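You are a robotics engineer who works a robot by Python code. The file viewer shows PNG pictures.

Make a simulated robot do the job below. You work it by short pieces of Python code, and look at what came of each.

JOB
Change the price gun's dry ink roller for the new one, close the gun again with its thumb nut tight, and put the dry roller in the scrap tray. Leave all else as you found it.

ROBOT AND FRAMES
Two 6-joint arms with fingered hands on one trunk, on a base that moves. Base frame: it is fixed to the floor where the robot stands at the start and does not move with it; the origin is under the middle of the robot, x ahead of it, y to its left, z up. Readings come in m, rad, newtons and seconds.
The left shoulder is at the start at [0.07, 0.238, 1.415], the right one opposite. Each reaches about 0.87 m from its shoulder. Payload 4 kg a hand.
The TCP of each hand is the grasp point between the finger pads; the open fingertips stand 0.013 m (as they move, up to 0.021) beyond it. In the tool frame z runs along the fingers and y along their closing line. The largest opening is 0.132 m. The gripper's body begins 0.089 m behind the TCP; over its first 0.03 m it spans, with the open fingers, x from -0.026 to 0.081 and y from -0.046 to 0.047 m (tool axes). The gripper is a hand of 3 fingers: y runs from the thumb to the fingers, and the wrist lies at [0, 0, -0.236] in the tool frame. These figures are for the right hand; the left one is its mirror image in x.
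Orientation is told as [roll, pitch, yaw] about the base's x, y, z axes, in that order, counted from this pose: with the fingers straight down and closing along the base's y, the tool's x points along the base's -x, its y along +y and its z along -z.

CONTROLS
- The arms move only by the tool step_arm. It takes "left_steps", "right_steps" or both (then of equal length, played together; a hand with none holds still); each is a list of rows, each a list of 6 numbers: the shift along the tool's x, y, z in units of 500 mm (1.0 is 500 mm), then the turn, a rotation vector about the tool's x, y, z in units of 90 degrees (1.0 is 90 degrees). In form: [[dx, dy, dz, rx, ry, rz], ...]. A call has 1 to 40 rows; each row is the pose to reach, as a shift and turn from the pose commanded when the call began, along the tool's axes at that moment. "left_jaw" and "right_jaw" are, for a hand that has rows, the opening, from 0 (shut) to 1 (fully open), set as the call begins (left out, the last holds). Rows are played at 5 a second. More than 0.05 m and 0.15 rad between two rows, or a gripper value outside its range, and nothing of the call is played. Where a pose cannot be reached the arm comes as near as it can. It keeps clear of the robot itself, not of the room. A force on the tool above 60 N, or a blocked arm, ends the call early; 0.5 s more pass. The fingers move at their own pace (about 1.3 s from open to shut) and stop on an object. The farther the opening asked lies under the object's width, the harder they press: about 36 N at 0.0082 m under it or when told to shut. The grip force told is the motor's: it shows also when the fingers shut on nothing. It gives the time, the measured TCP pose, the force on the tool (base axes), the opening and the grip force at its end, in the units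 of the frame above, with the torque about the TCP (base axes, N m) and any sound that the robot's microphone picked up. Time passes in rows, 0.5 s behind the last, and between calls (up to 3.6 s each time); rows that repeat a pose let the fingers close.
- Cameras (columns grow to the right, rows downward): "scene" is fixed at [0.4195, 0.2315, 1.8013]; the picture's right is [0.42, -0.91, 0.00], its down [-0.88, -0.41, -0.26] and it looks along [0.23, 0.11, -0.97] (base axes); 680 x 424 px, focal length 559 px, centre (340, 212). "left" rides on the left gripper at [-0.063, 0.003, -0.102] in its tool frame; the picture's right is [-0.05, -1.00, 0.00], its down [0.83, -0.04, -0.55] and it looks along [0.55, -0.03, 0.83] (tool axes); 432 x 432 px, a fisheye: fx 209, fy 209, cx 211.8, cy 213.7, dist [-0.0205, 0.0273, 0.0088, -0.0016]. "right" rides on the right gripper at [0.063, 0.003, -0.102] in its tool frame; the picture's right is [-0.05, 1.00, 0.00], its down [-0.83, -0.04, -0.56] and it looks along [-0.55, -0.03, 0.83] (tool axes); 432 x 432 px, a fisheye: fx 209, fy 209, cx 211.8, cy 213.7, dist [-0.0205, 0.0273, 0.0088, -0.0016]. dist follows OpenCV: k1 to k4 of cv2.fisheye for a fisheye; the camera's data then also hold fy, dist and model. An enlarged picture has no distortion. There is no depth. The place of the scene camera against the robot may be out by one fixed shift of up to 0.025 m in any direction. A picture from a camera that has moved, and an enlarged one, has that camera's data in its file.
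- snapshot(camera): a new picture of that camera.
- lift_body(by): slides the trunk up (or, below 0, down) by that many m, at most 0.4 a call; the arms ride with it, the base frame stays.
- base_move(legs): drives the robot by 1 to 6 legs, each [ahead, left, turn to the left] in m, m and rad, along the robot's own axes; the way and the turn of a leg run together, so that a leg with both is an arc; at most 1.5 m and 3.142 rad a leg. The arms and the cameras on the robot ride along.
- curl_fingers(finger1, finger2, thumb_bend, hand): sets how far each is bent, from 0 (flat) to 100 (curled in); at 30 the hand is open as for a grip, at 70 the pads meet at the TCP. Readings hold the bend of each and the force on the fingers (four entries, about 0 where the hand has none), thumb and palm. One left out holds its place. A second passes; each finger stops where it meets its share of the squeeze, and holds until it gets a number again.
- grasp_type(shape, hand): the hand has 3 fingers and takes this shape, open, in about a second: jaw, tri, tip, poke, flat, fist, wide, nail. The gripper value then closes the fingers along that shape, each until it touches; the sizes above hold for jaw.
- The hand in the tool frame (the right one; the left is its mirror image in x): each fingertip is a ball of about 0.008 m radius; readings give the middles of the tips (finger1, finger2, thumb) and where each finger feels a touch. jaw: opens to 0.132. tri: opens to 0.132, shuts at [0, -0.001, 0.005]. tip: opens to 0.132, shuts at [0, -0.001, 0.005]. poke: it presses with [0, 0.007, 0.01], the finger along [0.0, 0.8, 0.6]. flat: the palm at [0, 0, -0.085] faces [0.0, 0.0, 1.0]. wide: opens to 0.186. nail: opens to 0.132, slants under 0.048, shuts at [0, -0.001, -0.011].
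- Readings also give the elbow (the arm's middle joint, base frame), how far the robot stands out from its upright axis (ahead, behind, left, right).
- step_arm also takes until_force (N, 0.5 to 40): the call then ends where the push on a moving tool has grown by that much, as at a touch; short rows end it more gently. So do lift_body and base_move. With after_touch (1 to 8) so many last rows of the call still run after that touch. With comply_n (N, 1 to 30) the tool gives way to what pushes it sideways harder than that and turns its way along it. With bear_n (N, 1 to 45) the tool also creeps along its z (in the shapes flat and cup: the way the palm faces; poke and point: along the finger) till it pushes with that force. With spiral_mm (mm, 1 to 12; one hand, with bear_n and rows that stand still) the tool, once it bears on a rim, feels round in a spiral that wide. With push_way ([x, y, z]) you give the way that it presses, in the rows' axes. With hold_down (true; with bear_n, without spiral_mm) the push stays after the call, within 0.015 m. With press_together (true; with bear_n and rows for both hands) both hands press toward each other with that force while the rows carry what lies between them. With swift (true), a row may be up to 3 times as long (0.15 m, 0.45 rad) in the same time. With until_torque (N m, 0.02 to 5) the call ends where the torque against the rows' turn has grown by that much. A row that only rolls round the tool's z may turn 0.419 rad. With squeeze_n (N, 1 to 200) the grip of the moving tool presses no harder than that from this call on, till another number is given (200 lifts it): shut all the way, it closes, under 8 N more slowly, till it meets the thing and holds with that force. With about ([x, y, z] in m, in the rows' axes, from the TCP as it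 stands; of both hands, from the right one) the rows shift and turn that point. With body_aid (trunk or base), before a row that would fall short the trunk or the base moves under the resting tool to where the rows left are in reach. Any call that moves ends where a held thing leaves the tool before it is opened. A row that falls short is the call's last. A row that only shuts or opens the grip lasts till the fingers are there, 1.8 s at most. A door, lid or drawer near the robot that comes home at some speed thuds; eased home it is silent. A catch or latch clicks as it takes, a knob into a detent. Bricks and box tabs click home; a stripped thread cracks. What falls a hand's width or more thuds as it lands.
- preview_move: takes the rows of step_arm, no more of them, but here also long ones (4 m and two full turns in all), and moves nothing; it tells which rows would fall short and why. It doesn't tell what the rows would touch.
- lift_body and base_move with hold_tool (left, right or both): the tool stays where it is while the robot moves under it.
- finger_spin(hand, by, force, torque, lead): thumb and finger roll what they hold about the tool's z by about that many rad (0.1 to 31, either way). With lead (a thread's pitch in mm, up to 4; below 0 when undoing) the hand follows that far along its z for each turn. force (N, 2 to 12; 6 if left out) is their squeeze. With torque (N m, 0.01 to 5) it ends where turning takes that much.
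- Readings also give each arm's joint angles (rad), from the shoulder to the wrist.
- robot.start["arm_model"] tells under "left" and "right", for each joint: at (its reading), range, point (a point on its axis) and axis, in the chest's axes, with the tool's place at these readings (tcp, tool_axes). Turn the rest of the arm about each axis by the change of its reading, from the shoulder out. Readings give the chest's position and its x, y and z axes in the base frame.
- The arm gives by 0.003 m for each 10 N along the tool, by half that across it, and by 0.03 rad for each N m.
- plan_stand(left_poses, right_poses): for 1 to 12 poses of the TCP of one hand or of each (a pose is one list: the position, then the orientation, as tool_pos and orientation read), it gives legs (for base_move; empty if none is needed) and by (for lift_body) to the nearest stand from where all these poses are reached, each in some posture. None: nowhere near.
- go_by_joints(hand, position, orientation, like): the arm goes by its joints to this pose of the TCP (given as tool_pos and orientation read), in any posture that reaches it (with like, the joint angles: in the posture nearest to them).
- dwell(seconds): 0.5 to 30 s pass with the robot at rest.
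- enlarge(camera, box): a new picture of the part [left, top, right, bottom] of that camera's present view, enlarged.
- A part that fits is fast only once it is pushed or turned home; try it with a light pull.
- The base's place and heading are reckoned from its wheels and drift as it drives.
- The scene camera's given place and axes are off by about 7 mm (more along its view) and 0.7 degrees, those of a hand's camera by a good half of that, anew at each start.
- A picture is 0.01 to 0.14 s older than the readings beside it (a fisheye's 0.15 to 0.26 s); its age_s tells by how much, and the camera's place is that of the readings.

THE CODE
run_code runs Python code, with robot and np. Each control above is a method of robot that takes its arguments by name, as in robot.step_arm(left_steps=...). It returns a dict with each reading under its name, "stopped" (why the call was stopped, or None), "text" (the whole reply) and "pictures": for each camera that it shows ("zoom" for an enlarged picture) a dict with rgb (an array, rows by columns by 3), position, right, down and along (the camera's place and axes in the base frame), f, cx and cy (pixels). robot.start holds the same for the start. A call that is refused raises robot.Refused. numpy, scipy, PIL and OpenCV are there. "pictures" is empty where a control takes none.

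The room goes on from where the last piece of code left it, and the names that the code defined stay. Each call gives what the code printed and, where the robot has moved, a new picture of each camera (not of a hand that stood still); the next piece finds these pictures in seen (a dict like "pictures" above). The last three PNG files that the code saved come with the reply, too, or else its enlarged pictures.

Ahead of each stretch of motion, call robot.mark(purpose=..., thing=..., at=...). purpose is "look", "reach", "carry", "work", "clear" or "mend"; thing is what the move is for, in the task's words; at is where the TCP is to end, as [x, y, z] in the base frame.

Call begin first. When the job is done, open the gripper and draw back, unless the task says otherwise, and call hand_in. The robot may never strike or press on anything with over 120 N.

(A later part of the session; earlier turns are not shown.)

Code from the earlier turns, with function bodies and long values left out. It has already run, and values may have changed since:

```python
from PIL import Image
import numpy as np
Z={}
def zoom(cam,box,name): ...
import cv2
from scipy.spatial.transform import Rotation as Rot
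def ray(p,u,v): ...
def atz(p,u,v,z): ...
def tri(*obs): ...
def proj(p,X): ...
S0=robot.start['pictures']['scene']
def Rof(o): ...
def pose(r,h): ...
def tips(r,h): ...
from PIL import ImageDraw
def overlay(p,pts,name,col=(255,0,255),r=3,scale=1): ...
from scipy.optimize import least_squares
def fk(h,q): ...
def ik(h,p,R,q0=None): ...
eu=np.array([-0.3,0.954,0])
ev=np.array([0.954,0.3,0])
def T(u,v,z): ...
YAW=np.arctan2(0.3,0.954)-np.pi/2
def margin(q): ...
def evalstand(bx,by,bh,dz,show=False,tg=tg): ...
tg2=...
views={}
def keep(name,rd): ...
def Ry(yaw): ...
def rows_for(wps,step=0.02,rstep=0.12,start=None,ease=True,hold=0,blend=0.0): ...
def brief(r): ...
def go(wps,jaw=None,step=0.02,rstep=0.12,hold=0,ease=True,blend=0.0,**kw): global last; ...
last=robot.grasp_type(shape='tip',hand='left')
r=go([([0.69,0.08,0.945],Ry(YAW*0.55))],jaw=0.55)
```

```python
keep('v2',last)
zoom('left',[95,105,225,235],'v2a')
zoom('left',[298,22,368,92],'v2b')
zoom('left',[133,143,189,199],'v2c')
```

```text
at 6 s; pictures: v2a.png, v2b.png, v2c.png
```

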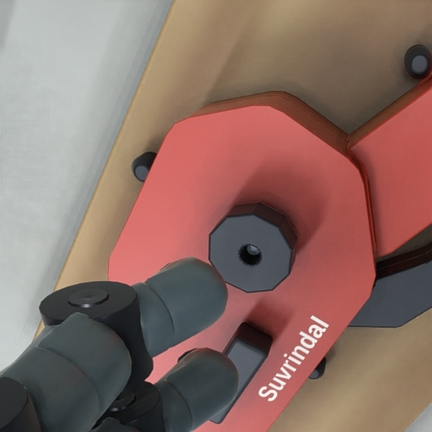

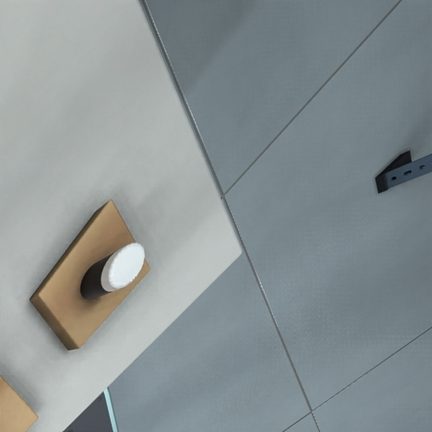

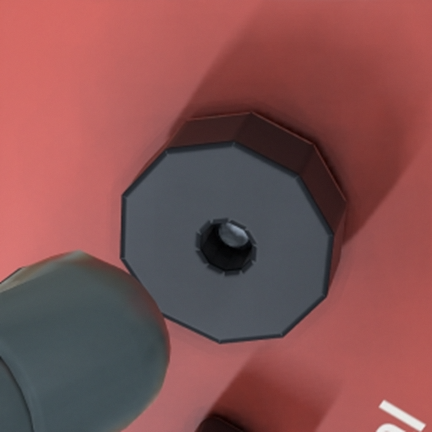

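```python
print('nut',tri((Z['v1c'],231,242),(Z['v2c'],226,246)))
print('nut+scene',tri((Z['v2c'],226,246),(S0,478.7,223.2)))
print('roller',tri((Z['v1b'],208,262),(Z['v2b'],126,265)))
print('board BR',tri((views['v1']['left'],259,6),(views['v2']['left'],197,16)))
print('board FR',tri((views['v1']['left'],286,143),(views['v2']['left'],324,113)))
for z in [0.87,0.875,0.88]: print(z,atz(Z['v1c'],231,242,z),atz(Z['v2c'],226,246,z),atz(S0,478.7,223.2,z))
```

```text
nut (array([0.7106, 0.123 , 0.8729]), [0.0018557664635304898, 0.0018557664635304115])
nut+scene (array([0.7158, 0.1144, 0.8968]), [0.0009873652543381697, 0.0009873652543382027])
roller (array([ 0.7006, -0.1034,  0.84  ]), [0.00043985476459763477, 0.00043985476459755296])
board BR (array([ 0.828 , -0.0043,  0.7844]), [0.0025168005085246616, 0.002516800508524646])
board FR (array([ 0.642 , -0.0625,  0.7938]), [0.0012905240657953433, 0.0012905240657953613])
0.87 [0.71   0.1222 0.87  ] [0.7107 0.1262 0.87  ] [0.7254 0.1116 0.87  ]
0.875 [0.7098 0.1203 0.875 ] [0.7115 0.1239 0.875 ] [0.7238 0.1122 0.875 ]
0.88 [0.7096 0.1184 0.88  ] [0.7123 0.1216 0.88  ] [0.7221 0.1129 0.88  ]
at 6 s; pictures: none, as the robot has not moved
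```

```python
robot.mark(purpose='reach',thing='thumb nut',at=[0.711,0.122,0.874])
r=go([([0.711,0.121,0.917],Ry(YAW))],jaw=0.42)
```

```text
{'time': 8.1, 'stopped': None, 'left_tool_pos': [0.7081, 0.1216, 0.9167], 'left_orientation': [0.001, -0.001, -1.266], 'left_ft_force': [0.3, 0.0, 0.3], 'left_ft_torque': [0.01, 0.0, -0.01], 'left_width': 0.0554, 'left_grip_force': 0.1, 'left_bend': [53.0, 53.0, 53.0], 'left_finger forces': [0.1, 0.0, 0.1, 0.0, 0.1, 0.0], 'left_fingertips': [[-0.0122, 0.0355, 0.0046], [0.0122, 0.0353, 0.0051], [0.0, -0.0366, 0.0043]], 'left_joint angles': [0.155, 0.368, 0.0, 1.604, 0.368, -1.752, 0.316], 'chest position': [0.2478, -0.2394, 1.4149]}
{"left joints allow a turn about the tool's z of": [3.316, -2.618]}
at 8 s; pictures: scene, left
```

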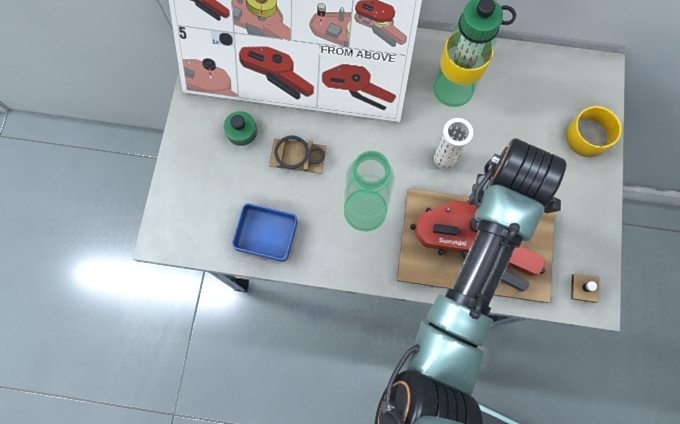

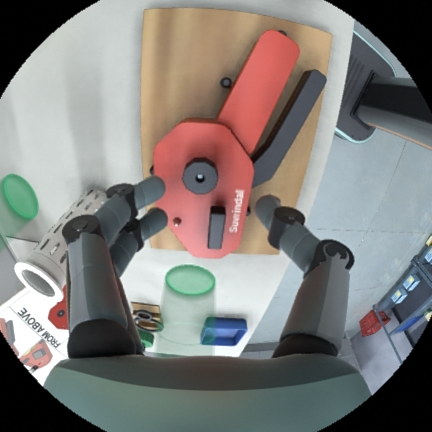

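```python
keep('v3',last)
zoom('left',[130,110,280,260],'v3a')
zoom('left',[170,146,230,206],'v3c')
zoom('left',[165,190,245,270],'v3d')
```

```text
at 8 s; pictures: v3a.png, v3c.png, v3d.png
```

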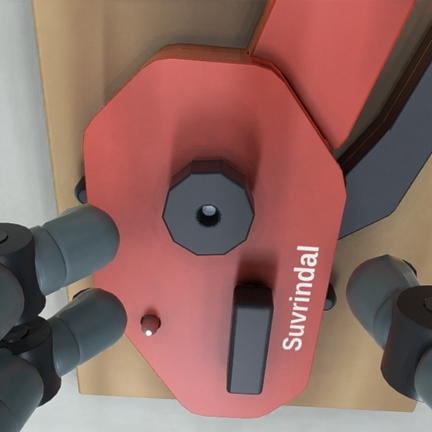

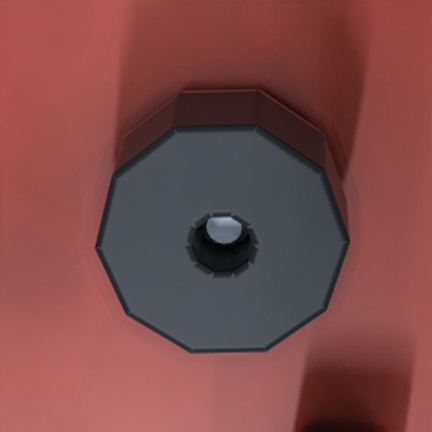

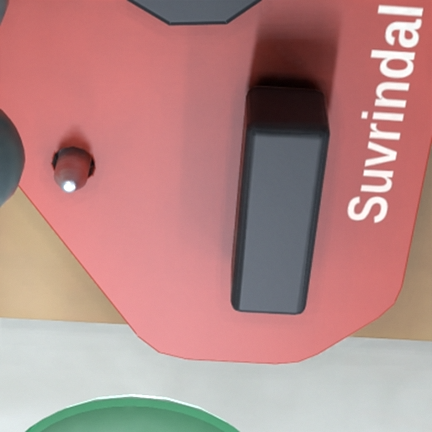

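```python
def circ(p,X,rad,d,col,scale=1):
    o=np.array(p['position']); a=X-o; L=np.linalg.norm(a); a/=L
    e1=np.cross(a,[0.3,0.2,1]);e1/=np.linalg.norm(e1);e2=np.cross(a,e1)
    pts=[tuple((proj(p,X+rad*(np.cos(t)*e1+np.sin(t)*e2))+.5)*scale-.5) for t in np.linspace(0,2*np.pi,60)]
    d.line(pts,fill=col)
def showtips(p,rd,name,scale=2):
    im=Image.fromarray(p['rgb']);im=im.resize((im.width*scale,im.height*scale),Image.LANCZOS);d=ImageDraw.Draw(im)
    for t in tips(rd,'left'): circ(p,t,0.008,d,(0,255,0),scale)
    im.save(name+'.png')
showtips(Z['v3a'],last,'a')
def rectify(p,z,c,half=(0.2,0.15),res=0.0004):
    # picture right = -eu, picture up = ev
    a=np.arange(-half[0],half[0],res); b=np.arange(half[1],-half[1],-res)
    A,B=np.meshgrid(a,b); X=np.array([c[0],c[1],z])+A[...,None]*(-eu)+B[...,None]*ev
    q=X-np.array(p['position']); x,y,w=q@p['right'],q@p['down'],q@p['along']
    if p.get('model')=='fisheye':
        rr=np.hypot(x,y);t=np.arctan2(rr,w);k=p['dist'];td=t*(1+k[0]*t**2+k[1]*t**4+k[2]*t**6+k[3]*t**8)
        u=p['cx']+p['f']*td*x/rr;v=p['cy']+p['fy']*td*y/rr
    else: u=p['cx']+p['f']*x/w;v=p['cy']+p['f']*y/w
    return cv2.remap(p['rgb'],u.astype('f4'),v.astype('f4'),cv2.INTER_CUBIC),X
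ims=[rectify(views[k]['left'],0.815,(0.70,0.06),half=(0.22,0.13),res=0.0005) for k in ['v1','v2','v3']]
RX=ims[0][1]
Image.fromarray(np.vstack([i[0] for i in ims])).save('b.png')
for k in ['v1','v2','v3']:
    p,R=pose(views[k]['rd'],'left'); c=views[k]['left']
    print(R.T@(c['position']-p),R.T@c['right'],R.T@c['along'])
print(tri((Z['v1c'],231,242),(Z['v2c'],226,246),(Z['v3c'],223,244)),tri((Z['v2c'],226,246),(Z['v3c'],223,244)))
```

```text
[-0.0625  0.0035 -0.1026] [-0.052  -0.9987  0.0016] [ 0.554  -0.0275  0.832 ]
[-0.0612  0.0035 -0.1037] [-0.0518 -0.9986  0.    ] [ 0.5539 -0.0287  0.832 ]
[-0.0616  0.0036 -0.1015] [-0.0525 -0.9986  0.0003] [ 0.5558 -0.029   0.8309]
(array([0.712 , 0.1256, 0.8708]), [0.003988569620408073, 0.001221750045590244, 0.004548821408303647]) (array([0.7194, 0.1056, 0.9189]), [0.002116980480831556, 0.002116980480831637])
at 8 s; pictures: a.png, b.png
```

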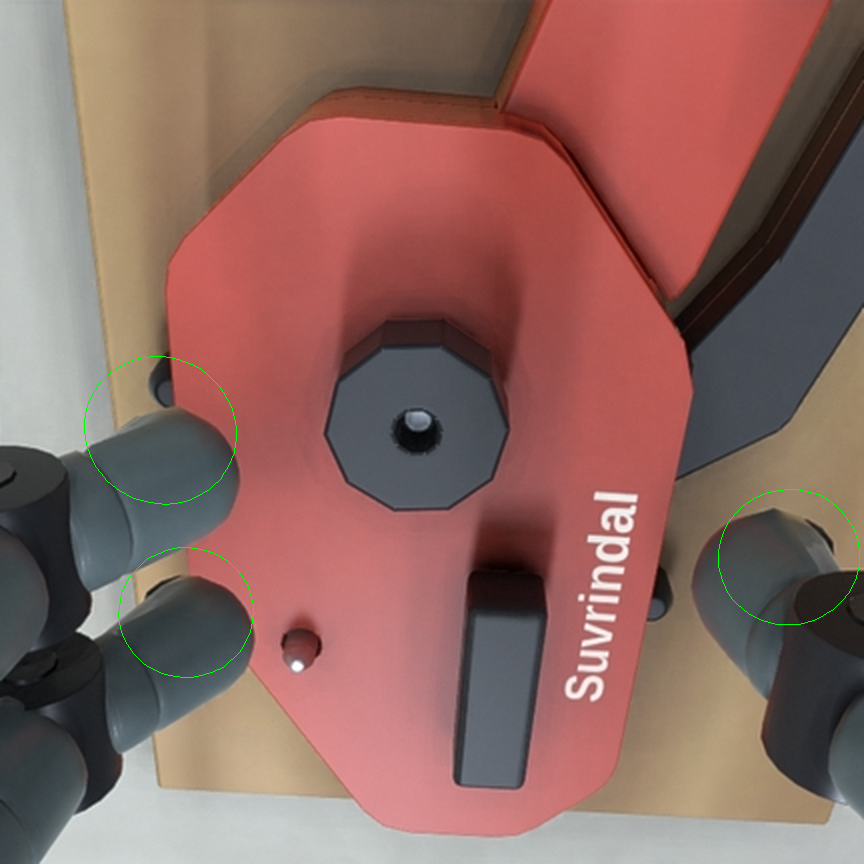

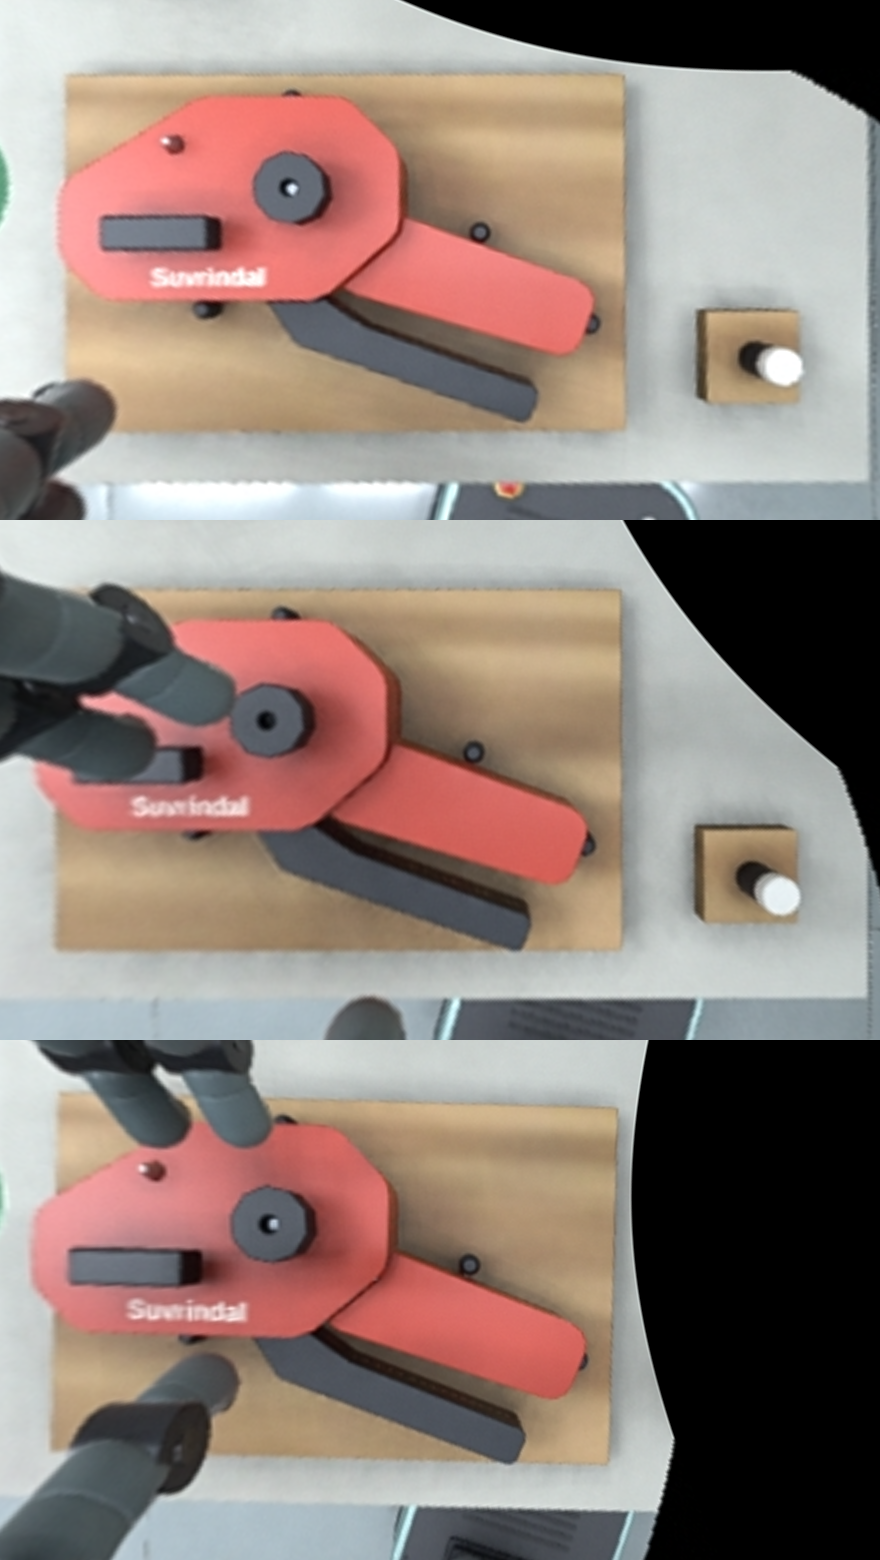

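```python
s=robot.snapshot(camera='left')
print(s['text']); print({k:v for k,v in s['pictures']['left'].items() if k!='rgb'})
print({k:v for k,v in views['v3']['left'].items() if k!='rgb'})
print({k:v for k,v in Z['v3c'].items() if k!='rgb'})
print(last['text'])
print(last['pictures'].keys())
a=s['pictures']['left']['rgb'].astype(float);b=views['v3']['left']['rgb'].astype(float)
print(np.abs(a-b).mean())
Image.fromarray(rectify(s['pictures']['left'],0.815,(0.70,0.06),half=(0.22,0.13),res=0.0005)[0]).save('a.png')
```

```text
taken
{'position': array([0.7299, 0.064 , 1.0183]), 'right': array([-0.9368, -0.3498, -0.0012]), 'down': array([-0.2914,  0.7787,  0.5556]), 'along': array([-0.1934,  0.5209, -0.8315]), 'f': 209.0, 'cx': 211.8, 'cy': 213.7, 'fy': 209.0, 'dist': array([-0.0205,  0.0273,  0.0088, -0.0016]), 'model': 'fisheye', 'age_s': 0.233}
{'position': array([0.7299, 0.064 , 1.0183]), 'right': array([-0.9368, -0.3498, -0.0012]), 'down': array([-0.2914,  0.7787,  0.5556]), 'along': array([-0.1934,  0.5209, -0.8315]), 'f': 209.0, 'cx': 211.8, 'cy': 213.7, 'fy': 209.0, 'dist': array([-0.0205,  0.0273,  0.0088, -0.0016]), 'model': 'fisheye', 'age_s': 0.233}
{'position': array([0.7299, 0.064 , 1.0183]), 'right': array([-0.9368, -0.3498, -0.0012]), 'down': array([-0.2914,  0.7787,  0.5556]), 'along': array([-0.1934,  0.5209, -0.8315]), 'f': 1421.0, 'cx': 301.1, 'cy': 484.6, 'age_s': 0.233}
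time: 8.1
left_tool_pos: [0.7081, 0.1216, 0.9167]
left_orientation: [0.001, -0.001, -1.266]
left_ft_force: [0.3, 0.0, 0.3]
left_ft_torque: [0.01, 0.0, -0.01]
left_width: 0.0554
left_grip_force: 0.1
left_shape: tip
left_bend: [53.0, 53.0, 53.0]
left_finger forces: [0.1, 0.0, 0.1, 0.0, 0.1, 0.0]
left_fingertips: [[-0.0122, 0.0355, 0.0046], [0.0122, 0.0353, 0.0051], [0.0, -0.0366, 0.0043]]
left_joint angles: [0.155, 0.368, 0.0, 1.604, 0.368, -1.752, 0.316]
left_elbow: [0.3912, 0.1134, 1.1242]
right_tool_pos: [0.8559, -0.3779, 0.9965]
right_orientation: [-0.001, 0.004, 0.001]
right_ft_force: [0.4, -0.3, -0.6]
right_ft_torque: [0.0, 0.0, 0.0]
right_width: 0.1317
right_grip_force: 0.1
right_shape: jaw
right_bend: [30.0, 30.0, 30.0]
right_finger forces: [0.0, 0.1, 0.0, 0.1, 0.1, 0.0]
right_fingertips: [[0.0122, 0.0741, 0.0052], [-0.0119, 0.0741, 0.0046], [0.0004, -0.0745, 0.0041]]
right_joint angles: [0.705, -0.202, 0.0, 1.075, -0.157, -1.787, -1.473]
right_elbow: [0.5394, -0.4137, 1.1962]
left joints allow a turn about the tool's z of: [3.316, -2.618]
trunk travel left (down, up): [-0.86, 0.08]
robot x, y, heading: [0.243, -0.2416, -0.003]
stands out: [0.653, 0.258, 0.418, 0.301]
chest position: [0.2478, -0.2394, 1.4149]
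chest axes: [[1.0, 0.0006, -0.0027], [-0.0006, 1.0, -0.0008], [0.0027, 0.0008, 1.0]]
dict_keys([])
2.63327153349337
at 8 s; pictures: a.png
```

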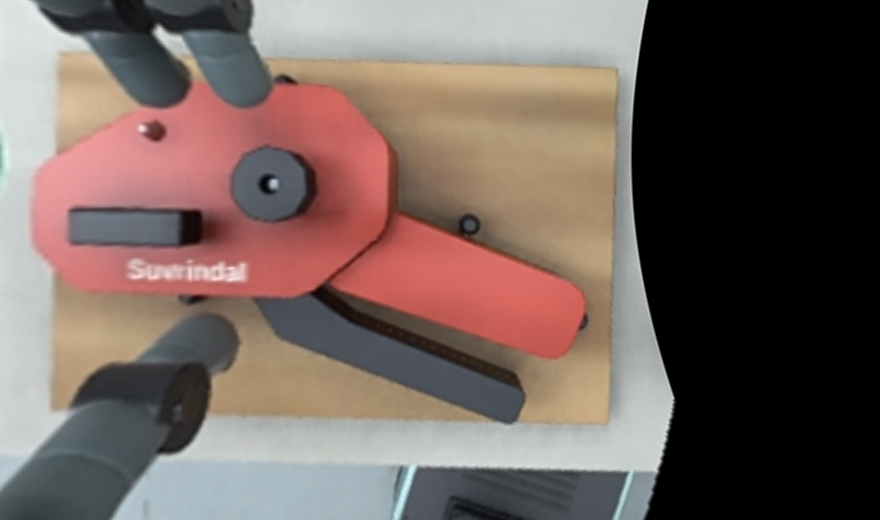

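```python
last=robot.dwell(seconds=0.5); brief(last)
s=robot.snapshot(camera='left')['pictures']['left']
views['v4']=dict(rd=last,left=s)
print({k:v for k,v in s.items() if k!='rgb'})
zoom('left',[170,146,230,206],'v4c')
zoom('left',[130,110,280,260],'v4a')
Image.fromarray(rectify(s,0.815,(0.70,0.06),half=(0.22,0.13),res=0.0005)[0]).save('a.png')
```

```text
{'time': 8.6, 'stopped': None, 'left_tool_pos': [0.7082, 0.1215, 0.9169], 'left_orientation': [0.004, 0.002, -1.264], 'left_ft_force': [-0.3, 0.0, 0.6], 'left_ft_torque': [0.0, 0.01, -0.01], 'left_width': 0.0554, 'left_grip_force': 0.0, 'left_bend': [53.0, 53.0, 53.0], 'left_finger forces': [0.0, 0.1, 0.1, 0.0, 0.0, 0.0], 'left_fingertips': [[-0.0122, 0.0355, 0.0046], [0.0122, 0.0353, 0.0051], [0.0, -0.0366, 0.0043]], 'left_joint angles': [0.155, 0.368, 0.0, 1.606, 0.368, -1.752, 0.318], 'chest position': [0.2479, -0.2395, 1.4149]}
{'left_mean force': [0.05, -0.03, -0.35], 'right_mean force': [-0.12, -0.22, -0.56]}
{'position': array([0.7301, 0.0638, 1.0185]), 'right': array([-0.9361, -0.3517, -0.002 ]), 'down': array([-0.2933,  0.7778,  0.5559]), 'along': array([-0.194 ,  0.521 , -0.8312]), 'f': 209.0, 'cx': 211.8, 'cy': 213.7, 'fy': 209.0, 'dist': array([-0.0205,  0.0273,  0.0088, -0.0016]), 'model': 'fisheye', 'age_s': 0.245}
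at 9 s; pictures: scene, v4c.png, v4a.png, a.png
```

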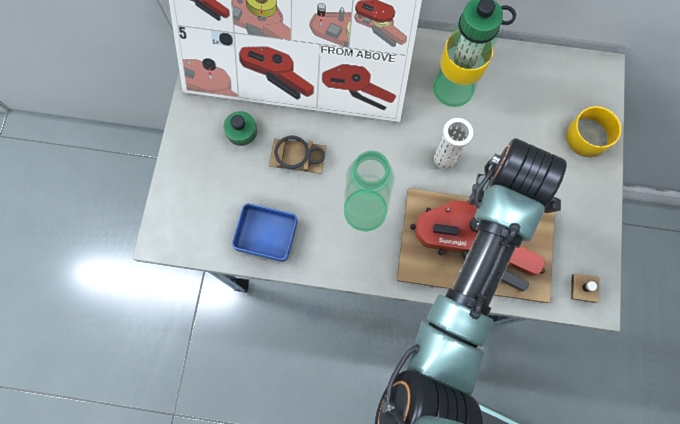

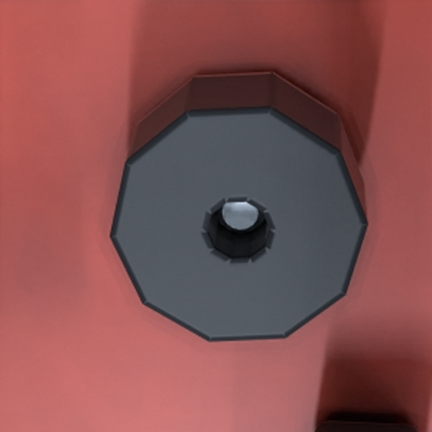

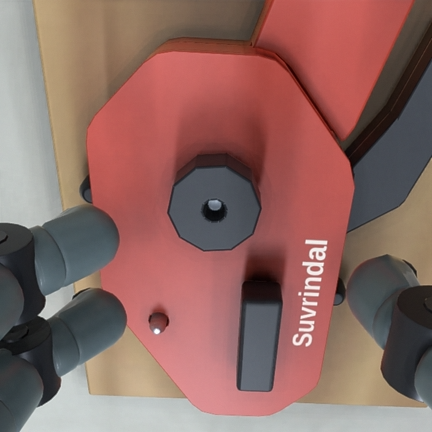

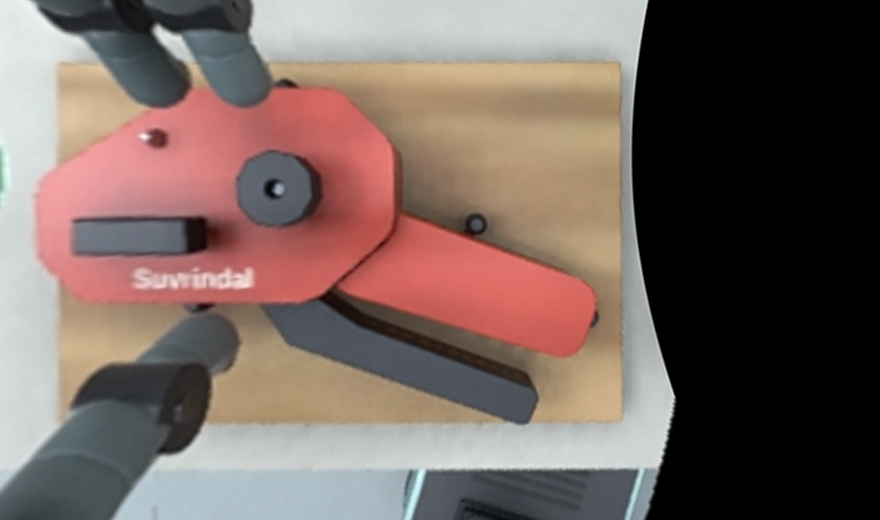

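```python
def rpt(px,py): return RX[int(py),int(px)]
def back(view,px,py):
    # rectified pixel (z=0.815) -> raw fisheye pixel
    X=RX[0,0]+px*(RX[0,1]-RX[0,0])+py*(RX[1,0]-RX[0,0]); return proj(views[view]['left'],X)
feat={ # rectified coords in v1,v2,v4
 'bBR':((624,74),(621,70),(620,63)),
 'bFR':((626,430),(622,429),(622,421)),
 'bFL':((66,431),(56,428),None),
 'bBL':((67,74),None,(58,64)),
 'nut':((289,187),(266,200),(273,188)),
 'text':((208,277),(190,286),(193,278)),
 'peg':((480,232),(474,232),(476,224)),
 'hand':((570,354),(562,364),(568,357)),
 'trig':((524,421),(521,430),(528,423)),
 'cov1':((345,98),(331,102),(336,89)),
 'blk':((799,402),(797,402),None),
 'rol':((783,367),(779,374),None),
 'pin':((168,143),None,(147,138)),
 'bar':((101,232),None,(73,236)),
}
VN=['v1','v2','v4']
obs={k:{v:back(v,*c) for v,c in zip(VN,f) if c} for k,f in feat.items()}
def cam_corr(p,x):
    # x: shift and turn in the camera's own axes
    Rc=np.array([p['right'],p['down'],p['along']]).T
    U,_,Vt=np.linalg.svd(Rc);Rc=U@Vt
    R2=Rc@Rot.from_rotvec(x[3:6]).as_matrix(); q=dict(p)
    q['position']=np.array(p['position'])+Rc@x[:3]; q['right'],q['down'],q['along']=R2.T
    return q
def BA(obs,VN,sig=0.3,verbose=True):
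    names=list(obs); X0=np.array([tri(*[(views[v]['left'],*uv) for v,uv in obs[k].items()])[0] for k in names])
    nv=len(VN)
    def unpack(x): return x[:6],x[6:6+6*nv].reshape(nv,6),x[6+6*nv:].reshape(-1,3)
    def f(x):
        c,dv,X=unpack(x); cams={v:cam_corr(views[v]['left'],c+dv[i]) for i,v in enumerate(VN)}
        e=[(proj(cams[v],X[j])-uv)/sig for j,k in enumerate(names) for v,uv in obs[k].items()]
        e+= [c[:3]/0.0025,c[3:]/0.005,(dv[:,:3]/0.0005).ravel(),(dv[:,3:]/0.002).ravel()]
        bz=[X[j,2] for j,k in enumerate(names) if k in('bBR','bFR','bFL','bBL')]
        e.append((np.array(bz)-np.mean(bz))/0.0005)
        return np.concatenate(e)
    s=least_squares(f,np.r_[np.zeros(6+6*nv),X0.ravel()],loss='soft_l1',x_scale=0.001)
    c,dv,X=unpack(s.x); cov=np.linalg.inv(s.jac.T@s.jac); sd=np.sqrt(np.diag(cov))
    if verbose:
        print('cost',s.cost,'cam',c,'sd',sd[:6]); print(dv)
        for j,k in enumerate(names): print(k,X[j],sd[6+6*nv+3*j:][:3])
    return c,dv,dict(zip(names,X))
c,dv,XX=BA(obs,VN,0.5)
def refine(obs,XX,c,dv,VN,half=0.012):
    out={}
    for k,o in obs.items():
        X=XX[k]; ref=None; out[k]={}
        for v in o:
            cam=cam_corr(views[v]['left'],c+dv[VN.index(v)])
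            h=0.02 if k=='text' else (0.011 if k=='nut' else 0.006)
            im,G=rectify(cam,X[2],X,half=(h+0.003,h+0.003),res=0.0001); g=cv2.GaussianBlur(im.astype('f4'),(0,0),4)
            if ref is None: ref=g[30:-30,30:-30]; out[k][v]=proj(cam,X); continue
            m=cv2.matchTemplate(g,ref,cv2.TM_CCOEFF_NORMED); _,mx,_,loc=cv2.minMaxLoc(m)
            d=(loc[0]-30)*0.0001*(-eu)+(loc[1]-30)*0.0001*(-ev)
            out[k][v]=proj(cam,X+d) if mx>0.8 else o[v]
            if mx<=0.8: print('weak',k,v,mx)
    return out
obs2=refine(obs,XX,c,dv,VN); c,dv,XX=BA(obs2,VN,0.25)
```

```text
cost 10.898190983174183 cam [ 0.0012 -0.0044 -0.0018  0.0021 -0.0009  0.0001] sd [0.0011 0.0025 0.0033 0.0038 0.0044 0.0047]
[[ 0.      0.0002 -0.0004 -0.      0.0001  0.0005]
 [-0.0002 -0.0004  0.0008  0.0002 -0.0004 -0.0009]
 [ 0.0002  0.0001 -0.0002  0.0001  0.0002  0.0004]]
bBR [ 0.8191 -0.      0.8202] [0.002  0.0012 0.0057]
bFR [ 0.6533 -0.0528  0.8202] [0.0018 0.002  0.0057]
bFL [0.5713 0.2085 0.8202] [0.0034 0.0037 0.0057]
bBL [0.7371 0.26   0.8202] [0.0016 0.0047 0.0057]
nut [0.7156 0.1208 0.8718] [0.001  0.0024 0.0061]
text [0.6694 0.1487 0.8534] [0.0018 0.0029 0.0061]
peg [0.7237 0.0442 0.8295] [0.0009 0.0009 0.0066]
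hand [ 0.6826 -0.009   0.8462] [0.0019 0.0018 0.0069]
trig [ 0.6489 -0.0015  0.8428] [0.002  0.0014 0.0059]
cov1 [0.7595 0.1163 0.8529] [0.0014 0.0024 0.0069]
blk [ 0.6919 -0.1272  0.8235] [0.0017 0.0051 0.0081]
rol [ 0.7058 -0.1016  0.8434] [0.0013 0.004  0.0071]
pin [0.7183 0.1778 0.8602] [0.0012 0.0043 0.0069]
bar [0.6761 0.1882 0.8668] [0.0018 0.004  0.006 ]
weak bBR v2 0.7190330028533936
weak bBR v4 0.7163702845573425
weak bFL v2 -0.17809174954891205
weak nut v2 0.4170684516429901
weak peg v2 0.7648842930793762
weak hand v4 0.7322950959205627
cost 22.321566159363588 cam [ 0.0021 -0.0046 -0.0018  0.0001 -0.0032 -0.0014] sd [0.001  0.0024 0.0033 0.0029 0.0045 0.0048]
[[-0.      0.0002 -0.0004  0.      0.      0.0006]
 [-0.0001 -0.001   0.0013 -0.0005 -0.0002 -0.0009]
 [ 0.0002  0.0002 -0.0003  0.0005 -0.0003  0.    ]]
bBR [ 0.8186 -0.0001  0.8201] [0.0019 0.0012 0.0055]
bFR [ 0.6529 -0.0531  0.8203] [0.0017 0.0018 0.0055]
bFL [0.5709 0.2087 0.8201] [0.0032 0.0035 0.0055]
bBL [0.7369 0.2603 0.8202] [0.0016 0.0044 0.0055]
nut [0.7155 0.1206 0.8714] [0.001  0.002  0.0055]
text [0.6693 0.1478 0.8544] [0.0015 0.0024 0.0054]
peg [0.723  0.044  0.8284] [0.0009 0.0009 0.0064]
hand [ 0.6822 -0.0081  0.8466] [0.0012 0.0012 0.0053]
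trig [ 0.6483 -0.0025  0.8414] [0.0017 0.0012 0.0054]
cov1 [0.7593 0.1161 0.8529] [0.0012 0.002  0.0057]
blk [ 0.6922 -0.1212  0.8322] [0.0014 0.0035 0.0061]
rol [ 0.7055 -0.0989  0.8474] [0.0012 0.0029 0.0057]
pin [0.7183 0.178  0.86  ] [0.0012 0.0035 0.0058]
bar [0.6758 0.1883 0.8666] [0.0016 0.0032 0.0052]
at 9 s; pictures: none, as the robot has not moved
```

```python
CC=c.copy()
def cz(name): return cam_corr(Z[name],CC)
p=cz('v4c')
V=np.array([atz(p,u,v,0.870) for u,v in [(188,110),(272,107),(340,150),(368,223),(346,294),(286,338),(210,341),(145,303),(110,236),(126,161)]])
cen=V.mean(0);print(cen,np.linalg.norm(V-cen,axis=1))
for top,bot in [(V[0],(193,74)),(V[1],(274,72))]:
    hs=np.linspace(0.005,0.025,201); e=[np.linalg.norm(proj(p,top-[0,0,h])-bot) for h in hs]; print('height',hs[np.argmin(e)],min(e))
print('hole',np.linalg.norm(atz(p,205,231,0.87)-atz(p,274,231,0.87)))
print(tri((cz('v1c'),231,242),(cz('v4c'),239,230)), 'stud',tri((cz('v1c'),240,245),(cz('v4c'),240,214),(cz('v2c'),232,235)))
print(last['left_tool_pos'])
```

```text
[0.7145 0.1216 0.87  ] [0.0145 0.0145 0.0144 0.0144 0.0144 0.0145 0.0145 0.0143 0.0145 0.0145]
height 0.0119 2.594257751914881
height 0.011800000000000001 0.34248481928478336
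hole 0.007699981021316451
(array([0.7148, 0.1195, 0.8743]), [0.0003219357539370172, 0.00032193575393709887]) stud (array([0.7147, 0.1193, 0.8708]), [0.00046652019387908114, 0.0003678821735303629, 0.00029241330540659573])
[0.7082, 0.1215, 0.9169]
at 9 s; pictures: none, as the robot has not moved
```

```python
CMD=None
def go(wps,jaw=None,step=0.02,rstep=0.12,hold=0,ease=True,blend=0.0,start=None,**kw):
    global last,CMD
    st=start if start is not None else (CMD if CMD is not None else pose(last,'left'))
    rows=rows_for(wps,step,rstep,start=st,hold=hold,ease=ease,blend=blend)
    a=dict(left_steps=rows,**kw)
    if jaw is not None: a['left_jaw']=jaw
    last=robot.step_arm(**a); brief(last)
    CMD=(np.array(wps[-1][0],float),wps[-1][1]) if (last['stopped'] is None and not any(k in kw for k in('bear_n','comply_n'))) else None
    return last
def look(name,boxes=()):
    global last
    last=robot.dwell(seconds=0.5)
    s=robot.snapshot(camera='left')['pictures']['left']; views[name]=dict(rd=last,left=s)
    print(name,'tcp',last['left_tool_pos'],last['left_orientation'],'F',last['left_mean force'],'w',last['left_width'],last['left_grip_force'])
    for i,b in enumerate(boxes): zoom('left',b,name+'abc'[i])
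CMD=(np.array([0.7087,0.1215,0.9168]),Ry(-1.2655))
r=go([([0.7148,0.1205,0.885],Ry(YAW))],jaw=0.34,step=0.012)
look('v5',[[140,120,290,270],[178,168,248,238]])
```

```text
{'time': 10.0, 'stopped': None, 'left_tool_pos': [0.7159, 0.1207, 0.8861], 'left_orientation': [0.004, 0.002, -1.266], 'left_ft_force': [0.8, -0.9, -0.3], 'left_ft_torque': [0.0, 0.01, -0.01], 'left_width': 0.0445, 'left_grip_force': 0.1, 'left_bend': [56.0, 56.0, 57.0], 'left_finger forces': [0.0, 0.0, 0.1, 0.1, 0.1, 0.0], 'left_fingertips': [[-0.0119, 0.0296, 0.0053], [0.0117, 0.0296, 0.0046], [0.0002, -0.032, 0.0035]], 'left_joint angles': [0.176, 0.33, 0.0, 1.489, 0.325, -1.663, 0.279], 'chest position': [0.2479, -0.2395, 1.4149]}
{"left joints allow a turn about the tool's z of": [3.142, -2.618]}
v5 tcp [0.7159, 0.1206, 0.8861] [0.004, 0.002, -1.264] F [0.19, 0.14, 0.04] w 0.0445 0.0
at 11 s; pictures: scene, left, v5a.png, v5b.png
```

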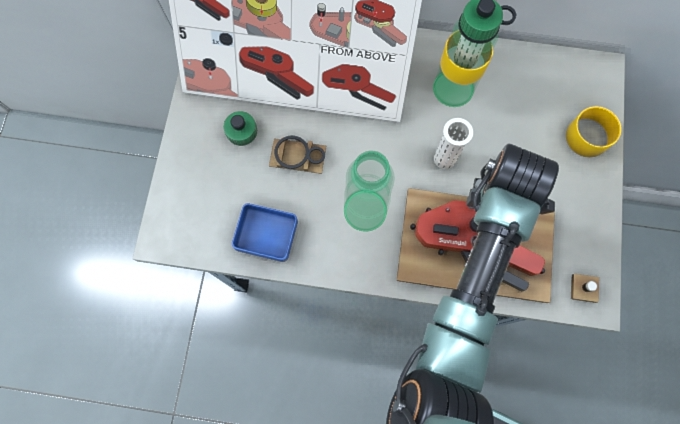

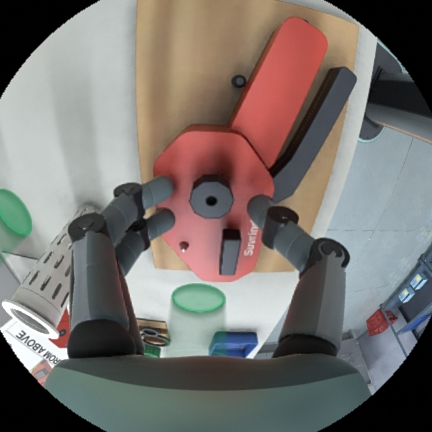

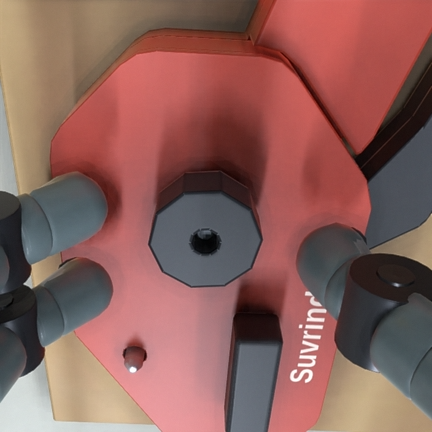

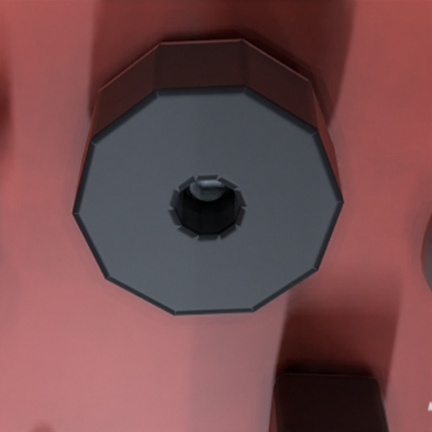

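```python
V4=[(188,110),(272,107),(340,150),(368,223),(346,294),(286,338),(210,341),(145,303),(110,236),(126,161)]
V5=[(156,90),(246,88),(316,130),(343,202),(318,269),(254,312),(174,315),(106,279),(73,213),(92,141)]
for z in [0.865,0.87,0.875,0.88]:
    o=[]
    for nm,VV in [('v4c',V4),('v5b',V5)]:
        V=np.array([atz(cz(nm),u,v,z) for u,v in VV]); cen=V.mean(0); o+=[cen,np.linalg.norm(V-cen,axis=1).mean().round(5)]
    print(z,o, atz(cz('v1c'),231,242,z))
for k in ['v4','v5']:
    p,R=pose(views[k]['rd'],'left'); cc=views[k]['left']; print(p,R.T@(cc['position']-p), fk('left',views[k]['rd']['left_joint angles'])[0])
showtips(cz('v5a'),last,'a')
```

```text
0.865 [array([0.7139, 0.1237, 0.865 ]), np.float64(0.01495), array([0.7131, 0.1225, 0.865 ]), np.float64(0.01508)] [0.715  0.1227 0.865 ]
0.87 [array([0.7145, 0.1216, 0.87  ]), np.float64(0.01446), array([0.7141, 0.1197, 0.87  ]), np.float64(0.01445)] [0.7149 0.1208 0.87  ]
0.875 [array([0.715 , 0.1194, 0.875 ]), np.float64(0.01397), array([0.7151, 0.117 , 0.875 ]), np.float64(0.01383)] [0.7147 0.1189 0.875 ]
0.88 [array([0.7155, 0.1173, 0.88  ]), np.float64(0.01348), array([0.716 , 0.1142, 0.88  ]), np.float64(0.0132)] [0.7145 0.117  0.88  ]
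[0.7082 0.1215 0.9169] [-0.0614  0.0039 -0.1017] [ 0.4603  0.3596 -0.4939]
[0.7159 0.1206 0.8861] [-0.0629  0.0028 -0.1005] [ 0.4677  0.3593 -0.5254]
at 11 s; pictures: a.png
```

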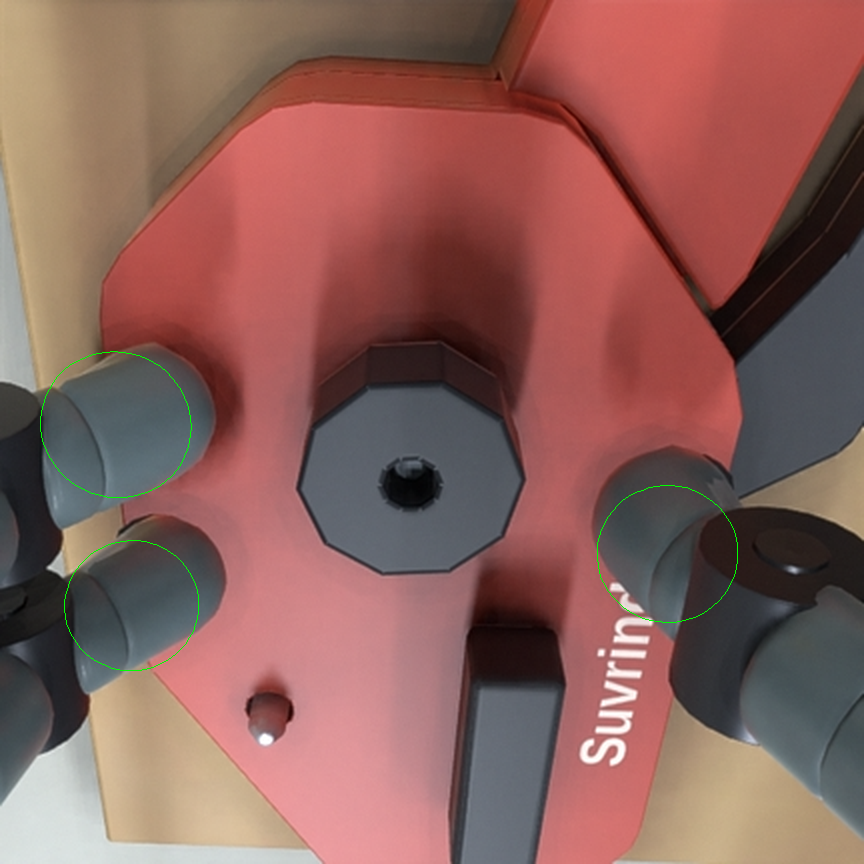

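```python
def down(dist,inc=0.002,force=2.5,back=None,dxy=(0,0),**kw):
    global last,CMD
    n=int(np.ceil(dist/inc)); R=(CMD if CMD is not None else pose(last,'left'))[1]
    rows=[]
    for i in range(1,n+1):
        s=min(1,i/2)
        rows.append([float(v) for v in R.T@np.array([dxy[0]*s,dxy[1]*s,-dist*i/n])/0.5]+[0,0,0])
    if back is not None:
        rows.append([0,0,-back/0.5,0,0,0]); kw['after_touch']=1
    last=robot.step_arm(left_steps=rows,until_force=force,**kw); CMD=None; brief(last); return last
r=down(0.022,back=0.0015,dxy=(-0.0008,0))
print(r['text'][:600])
look('v6',[[140,130,290,280]])
```

```text
{'time': 12.9, 'stopped': None, 'left_tool_pos': [0.7147, 0.1213, 0.9013], 'left_orientation': [0.006, 0.002, -1.264], 'left_ft_force': [-0.8, -0.5, -0.5], 'left_ft_torque': [-0.02, -0.01, 0.0], 'left_width': 0.0445, 'left_grip_force': 0.2, 'left_bend': [56.0, 56.0, 57.0], 'left_finger forces': [0.0, 0.1, 0.0, 0.1, 0.0, 0.0], 'left_fingertips': [[-0.012, 0.0299, 0.0049], [0.0114, 0.0301, 0.0046], [0.0002, -0.032, 0.0035]], 'left_joint angles': [0.175, 0.346, 0.0, 1.536, 0.34, -1.705, 0.293], 'chest position': [0.2476, -0.2395, 1.4149]}
{"left joints allow a turn about the tool's z of": [3.142, -2.618], 'a touch in row 6; it went on from row 12': ''}
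time: 12.9
left_tool_pos: [0.7147, 0.1213, 0.9013]
left_orientation: [0.006, 0.002, -1.264]
left_ft_force: [-0.8, -0.5, -0.5]
left_ft_torque: [-0.02, -0.01, 0.0]
left_width: 0.0445
left_grip_force: 0.2
left_shape: tip
left_bend: [56.0, 56.0, 57.0]
left_finger forces: [0.0, 0.1, 0.0, 0.1, 0.0, 0.0]
left_fingertips: [[-0.012, 0.0299, 0.0049], [0.0114, 0.0301, 0.0046], [0.0002, -0.032, 0.0035]]
left_joint angles: [0.175, 0.346, 0.0, 1.536, 0.34, -1.705, 0.293]
left_elbow: [0.394, 0.1061, 1.1208]
right_tool_pos: [0.8557, -0.3779, 0.9966]
right_orientation: [-0.001, 0.004, 0.001]
right_ft_force: [-
v6 tcp [0.7149, 0.1213, 0.9011] [0.004, 0.002, -1.264] F [0.02, 0.31, -0.14] w 0.0445 0.0
at 13 s; pictures: scene, left, v6a.png
```

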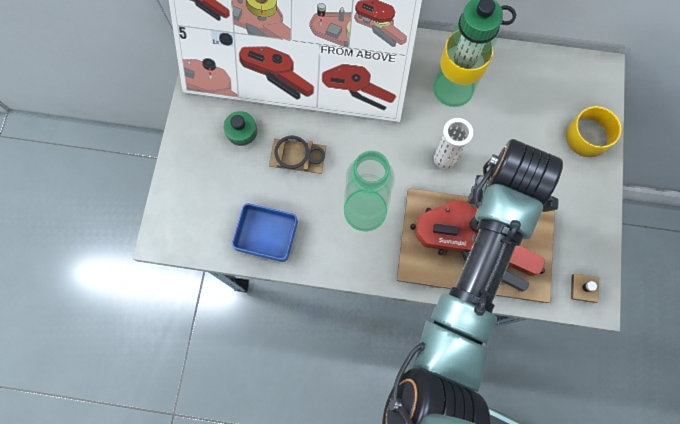

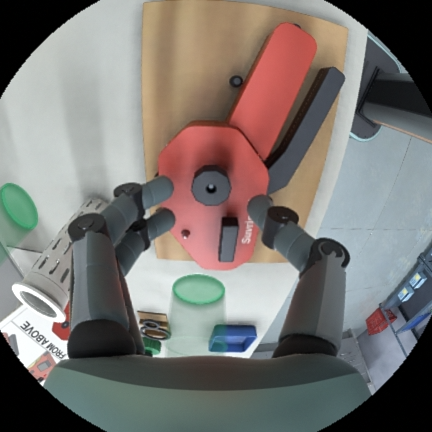

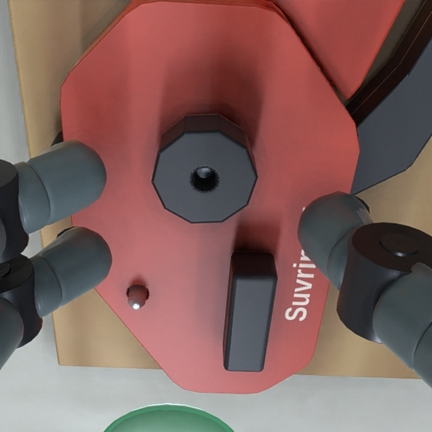

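```python
def down(dist,inc=0.002,force=2.5,back=None,dxy=(0,0),**kw):
    global last,CMD
    n=int(np.ceil(dist/inc)); R=(CMD if CMD is not None else pose(last,'left'))[1]
    rows=[]
    for i in range(1,n+1):
        s=min(1,i/2)
        rows.append([float(v) for v in R.T@np.array([dxy[0]*s,dxy[1]*s,-dist*i/n])/0.5]+[0,0,0])
    if back is not None:
        rows.append(rows[-1][:2]+[rows[-1][2]-back/0.5,0,0,0]); kw['after_touch']=1
    last=robot.step_arm(left_steps=rows,until_force=force,**kw); CMD=None; brief(last); return last
CC=c.copy(); CC[:3]+=0.0055*np.array([0,0.555,-0.83])
def grip(jaw,squeeze=None,n=1,**kw):
    global last
    a=dict(left_steps=[[0,0,0,0,0,0]]*n,left_jaw=jaw,**kw)
    if squeeze: a['squeeze_n']=squeeze
    last=robot.step_arm(**a); brief(last); return last
r=go([([0.7146,0.1206,0.8792],Ry(YAW))],step=0.01,start=(np.array([0.7148,0.1213,0.9012]),Rof([0.002,0.001,-1.265])))
r=grip(0.0,squeeze=8,n=2)
look('v7',[[160,150,270,260]])
print(last['text'])
```

```text
{'time': 14.6, 'stopped': None, 'left_tool_pos': [0.7157, 0.1199, 0.8804], 'left_orientation': [0.003, 0.0, -1.266], 'left_ft_force': [-0.9, -0.1, -0.5], 'left_ft_torque': [-0.01, -0.04, -0.02], 'left_width': 0.0445, 'left_grip_force': 0.2, 'left_bend': [56.0, 56.0, 57.0], 'left_finger forces': [0.1, 0.0, 0.0, 0.0, 0.0, 0.0], 'left_fingertips': [[-0.012, 0.0299, 0.0049], [0.0114, 0.0301, 0.0046], [0.0002, -0.032, 0.0035]], 'left_joint angles': [0.175, 0.323, 0.0, 1.473, 0.318, -1.649, 0.274], 'chest position': [0.2479, -0.2395, 1.4149]}
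{"left joints allow a turn about the tool's z of": [3.142, -2.618]}
{'time': 16.3, 'stopped': None, 'left_tool_pos': [0.7152, 0.12, 0.8801], 'left_orientation': [0.003, 0.0, -1.266], 'left_ft_force': [-1.3, 0.2, 0.4], 'left_ft_torque': [-0.01, -0.02, -0.02], 'left_width': 0.0192, 'left_grip_force': 5.9, 'left_bend': [64.0, 65.0, 64.0], 'left_finger forces': [3.0, 1.9, 0.0, 0.1, 5.7, 0.0], 'left_fingertips': [[-0.0128, 0.0184, 0.0051], [0.0115, 0.0151, 0.0053], [-0.0003, -0.019, 0.004]], 'left_joint angles': [0.175, 0.323, 0.0, 1.473, 0.318, -1.648, 0.274], 'chest position': [0.2476, -0.2395, 1.4149]}
{'left_mean force': [0.04, 0.32, -0.12], 'left_touch': [[-0.0098, 0.0119, 0.0054], [0.0081, 0.0104, 0.0043], [-0.0023, -0.0122, 0.0039]], 'right_mean force': [-0.07, 0.01, 0.1], "left joints allow a turn about the tool's z of": [3.142, -2.618]}
v7 tcp [0.7153, 0.12, 0.8803] [-0.001, 0.0, -1.264] F [-0.75, -0.27, -0.19] w 0.0182 7.4
time: 16.8
left_tool_pos: [0.7153, 0.12, 0.8803]
left_orientation: [-0.001, 0.0, -1.264]
left_ft_force: [-0.7, -0.1, 0.5]
left_mean force: [-0.75, -0.27, -0.19]
left_ft_torque: [-0.01, -0.03, -0.03]
left_width: 0.0182
left_grip_force: 7.4
left_shape: tip
left_bend: [64.0, 65.0, 65.0]
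left_finger forces: [3.8, 2.1, 0.0, 0.0, 6.4, 0.0]
left_fingertips: [[-0.0128, 0.0184, 0.0051], [0.0115, 0.0151, 0.0053], [-0.0003, -0.019, 0.004]]
left_touch: [[-0.01, 0.0113, 0.0053], [0.0091, 0.0112, 0.0047], [-0.0019, -0.012, 0.0035]]
left_joint angles: [0.175, 0.323, 0.0, 1.473, 0.318, -1.649, 0.274]
left_elbow: [0.395, 0.0976, 1.1206]
right_tool_pos: [0.8558, -0.3778, 0.9964]
right_orientation: [-0.001, 0.004, 0.001]
right_ft_force: [-0.2, 0.2, 0.7]
right_mean force: [0.24, -0.06, -0.1]
right_ft_torque: [0.01, -0.01, -0.03]
right_width: 0.1317
right_grip_force: 0.1
right_shape: jaw
right_bend: [30.0, 30.0, 30.0]
right_finger forces: [0.0, 0.0, 0.0, 0.0, 0.1, 0.0]
right_fingertips: [[0.0122, 0.0741, 0.0052], [-0.0119, 0.0741, 0.0046], [0.0004, -0.0745, 0.0041]]
right_joint angles: [0.705, -0.202, 0.0, 1.075, -0.157, -1.787, -1.473]
right_elbow: [0.5394, -0.4137, 1.1962]
trunk travel left (down, up): [-0.86, 0.08]
robot x, y, heading: [0.243, -0.2416, -0.003]
stands out: [0.653, 0.258, 0.407, 0.301]
chest position: [0.2477, -0.2395, 1.4149]
chest axes: [[1.0, 0.0006, -0.0026], [-0.0006, 1.0, -0.0007], [0.0026, 0.0007, 1.0]]
at 17 s; pictures: scene, left, v7a.png
```

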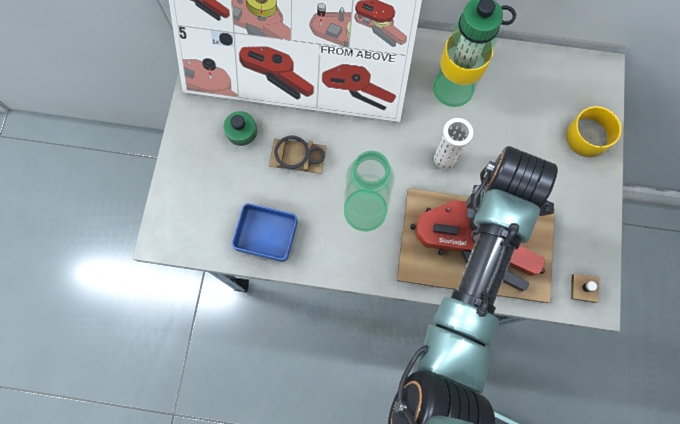

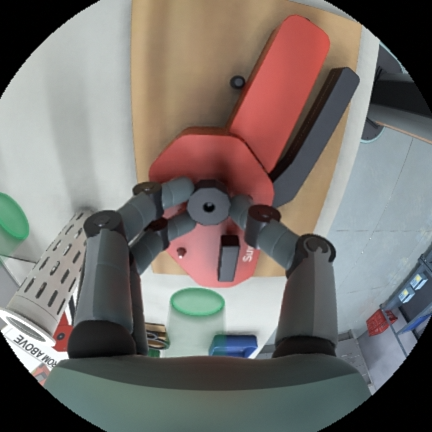

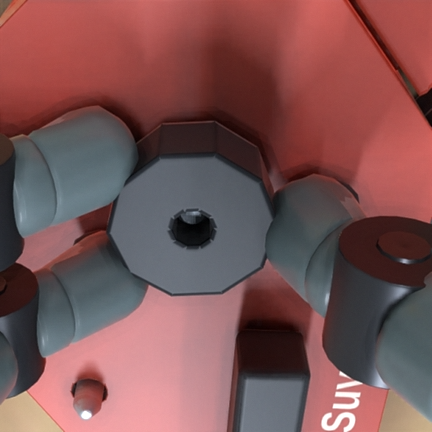

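```python
robot.mark(purpose='work',thing='thumb nut',at=[0.7168,0.118,0.886])
last=robot.finger_spin(hand='left',by=-6.28,force=10,lead=-1.0); CMD=None
brief(last); print(last['text'][-700:])
look('v8',[[160,150,270,260],[180,175,240,235]])
```

```text
{'time': 51.6, 'stopped': None, 'left_tool_pos': [0.718, 0.1206, 0.882], 'left_orientation': [-0.007, 0.001, -1.274], 'left_ft_force': [-0.8, 0.2, 0.2], 'left_ft_torque': [0.01, -0.04, 0.01], 'left_width': 0.0272, 'left_grip_force': 0.1, 'left_bend': [62.0, 62.0, 62.0], 'left_finger forces': [0.0, 0.0, 0.0, 0.0, 0.6, 0.0], 'left_fingertips': [[-0.012, 0.021, 0.0053], [0.012, 0.021, 0.0053], [0.0009, -0.023, 0.0039]], 'left_joint angles': [0.19, 0.323, 0.0, 1.459, 0.318, -1.66, 0.264], 'chest position': [0.2478, -0.2395, 1.4149]}
{'left_mean force': [-0.29, 0.14, -0.78], 'left_touch': [None, None, [-0.002, -0.0148, 0.004]], 'right_mean force': [-0.09, -0.04, -0.07], 'fingers rolled': -6.283, 'strokes': 4}
0.09, -0.04, -0.07]
right_ft_torque: [0.03, -0.02, 0.04]
right_width: 0.1317
right_grip_force: 0.0
right_shape: jaw
right_bend: [30.0, 30.0, 30.0]
right_finger forces: [0.0, 0.0, 0.1, 0.0, 0.0, 0.0]
right_fingertips: [[0.0122, 0.0741, 0.0052], [-0.0119, 0.0741, 0.0046], [0.0004, -0.0745, 0.0041]]
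right_joint angles: [0.705, -0.202, 0.0, 1.075, -0.157, -1.787, -1.473]
right_elbow: [0.5394, -0.4137, 1.1962]
trunk travel left (down, up): [-0.86, 0.08]
robot x, y, heading: [0.243, -0.2417, -0.003]
stands out: [0.653, 0.258, 0.407, 0.301]
chest position: [0.2478, -0.2395, 1.4149]
chest axes: [[1.0, 0.0006, -0.0027], [-0.0006, 1.0, -0.0007], [0.0027, 0.0007, 1.0]]
fingers rolled: -6.283
strokes: 4
v8 tcp [0.7178, 0.1205, 0.882] [-0.007, 0.001, -1.274] F [-0.34, 0.06, 0.38] w 0.0265 0.0
at 52 s; pictures: scene, left, v8a.png, v8b.png
```

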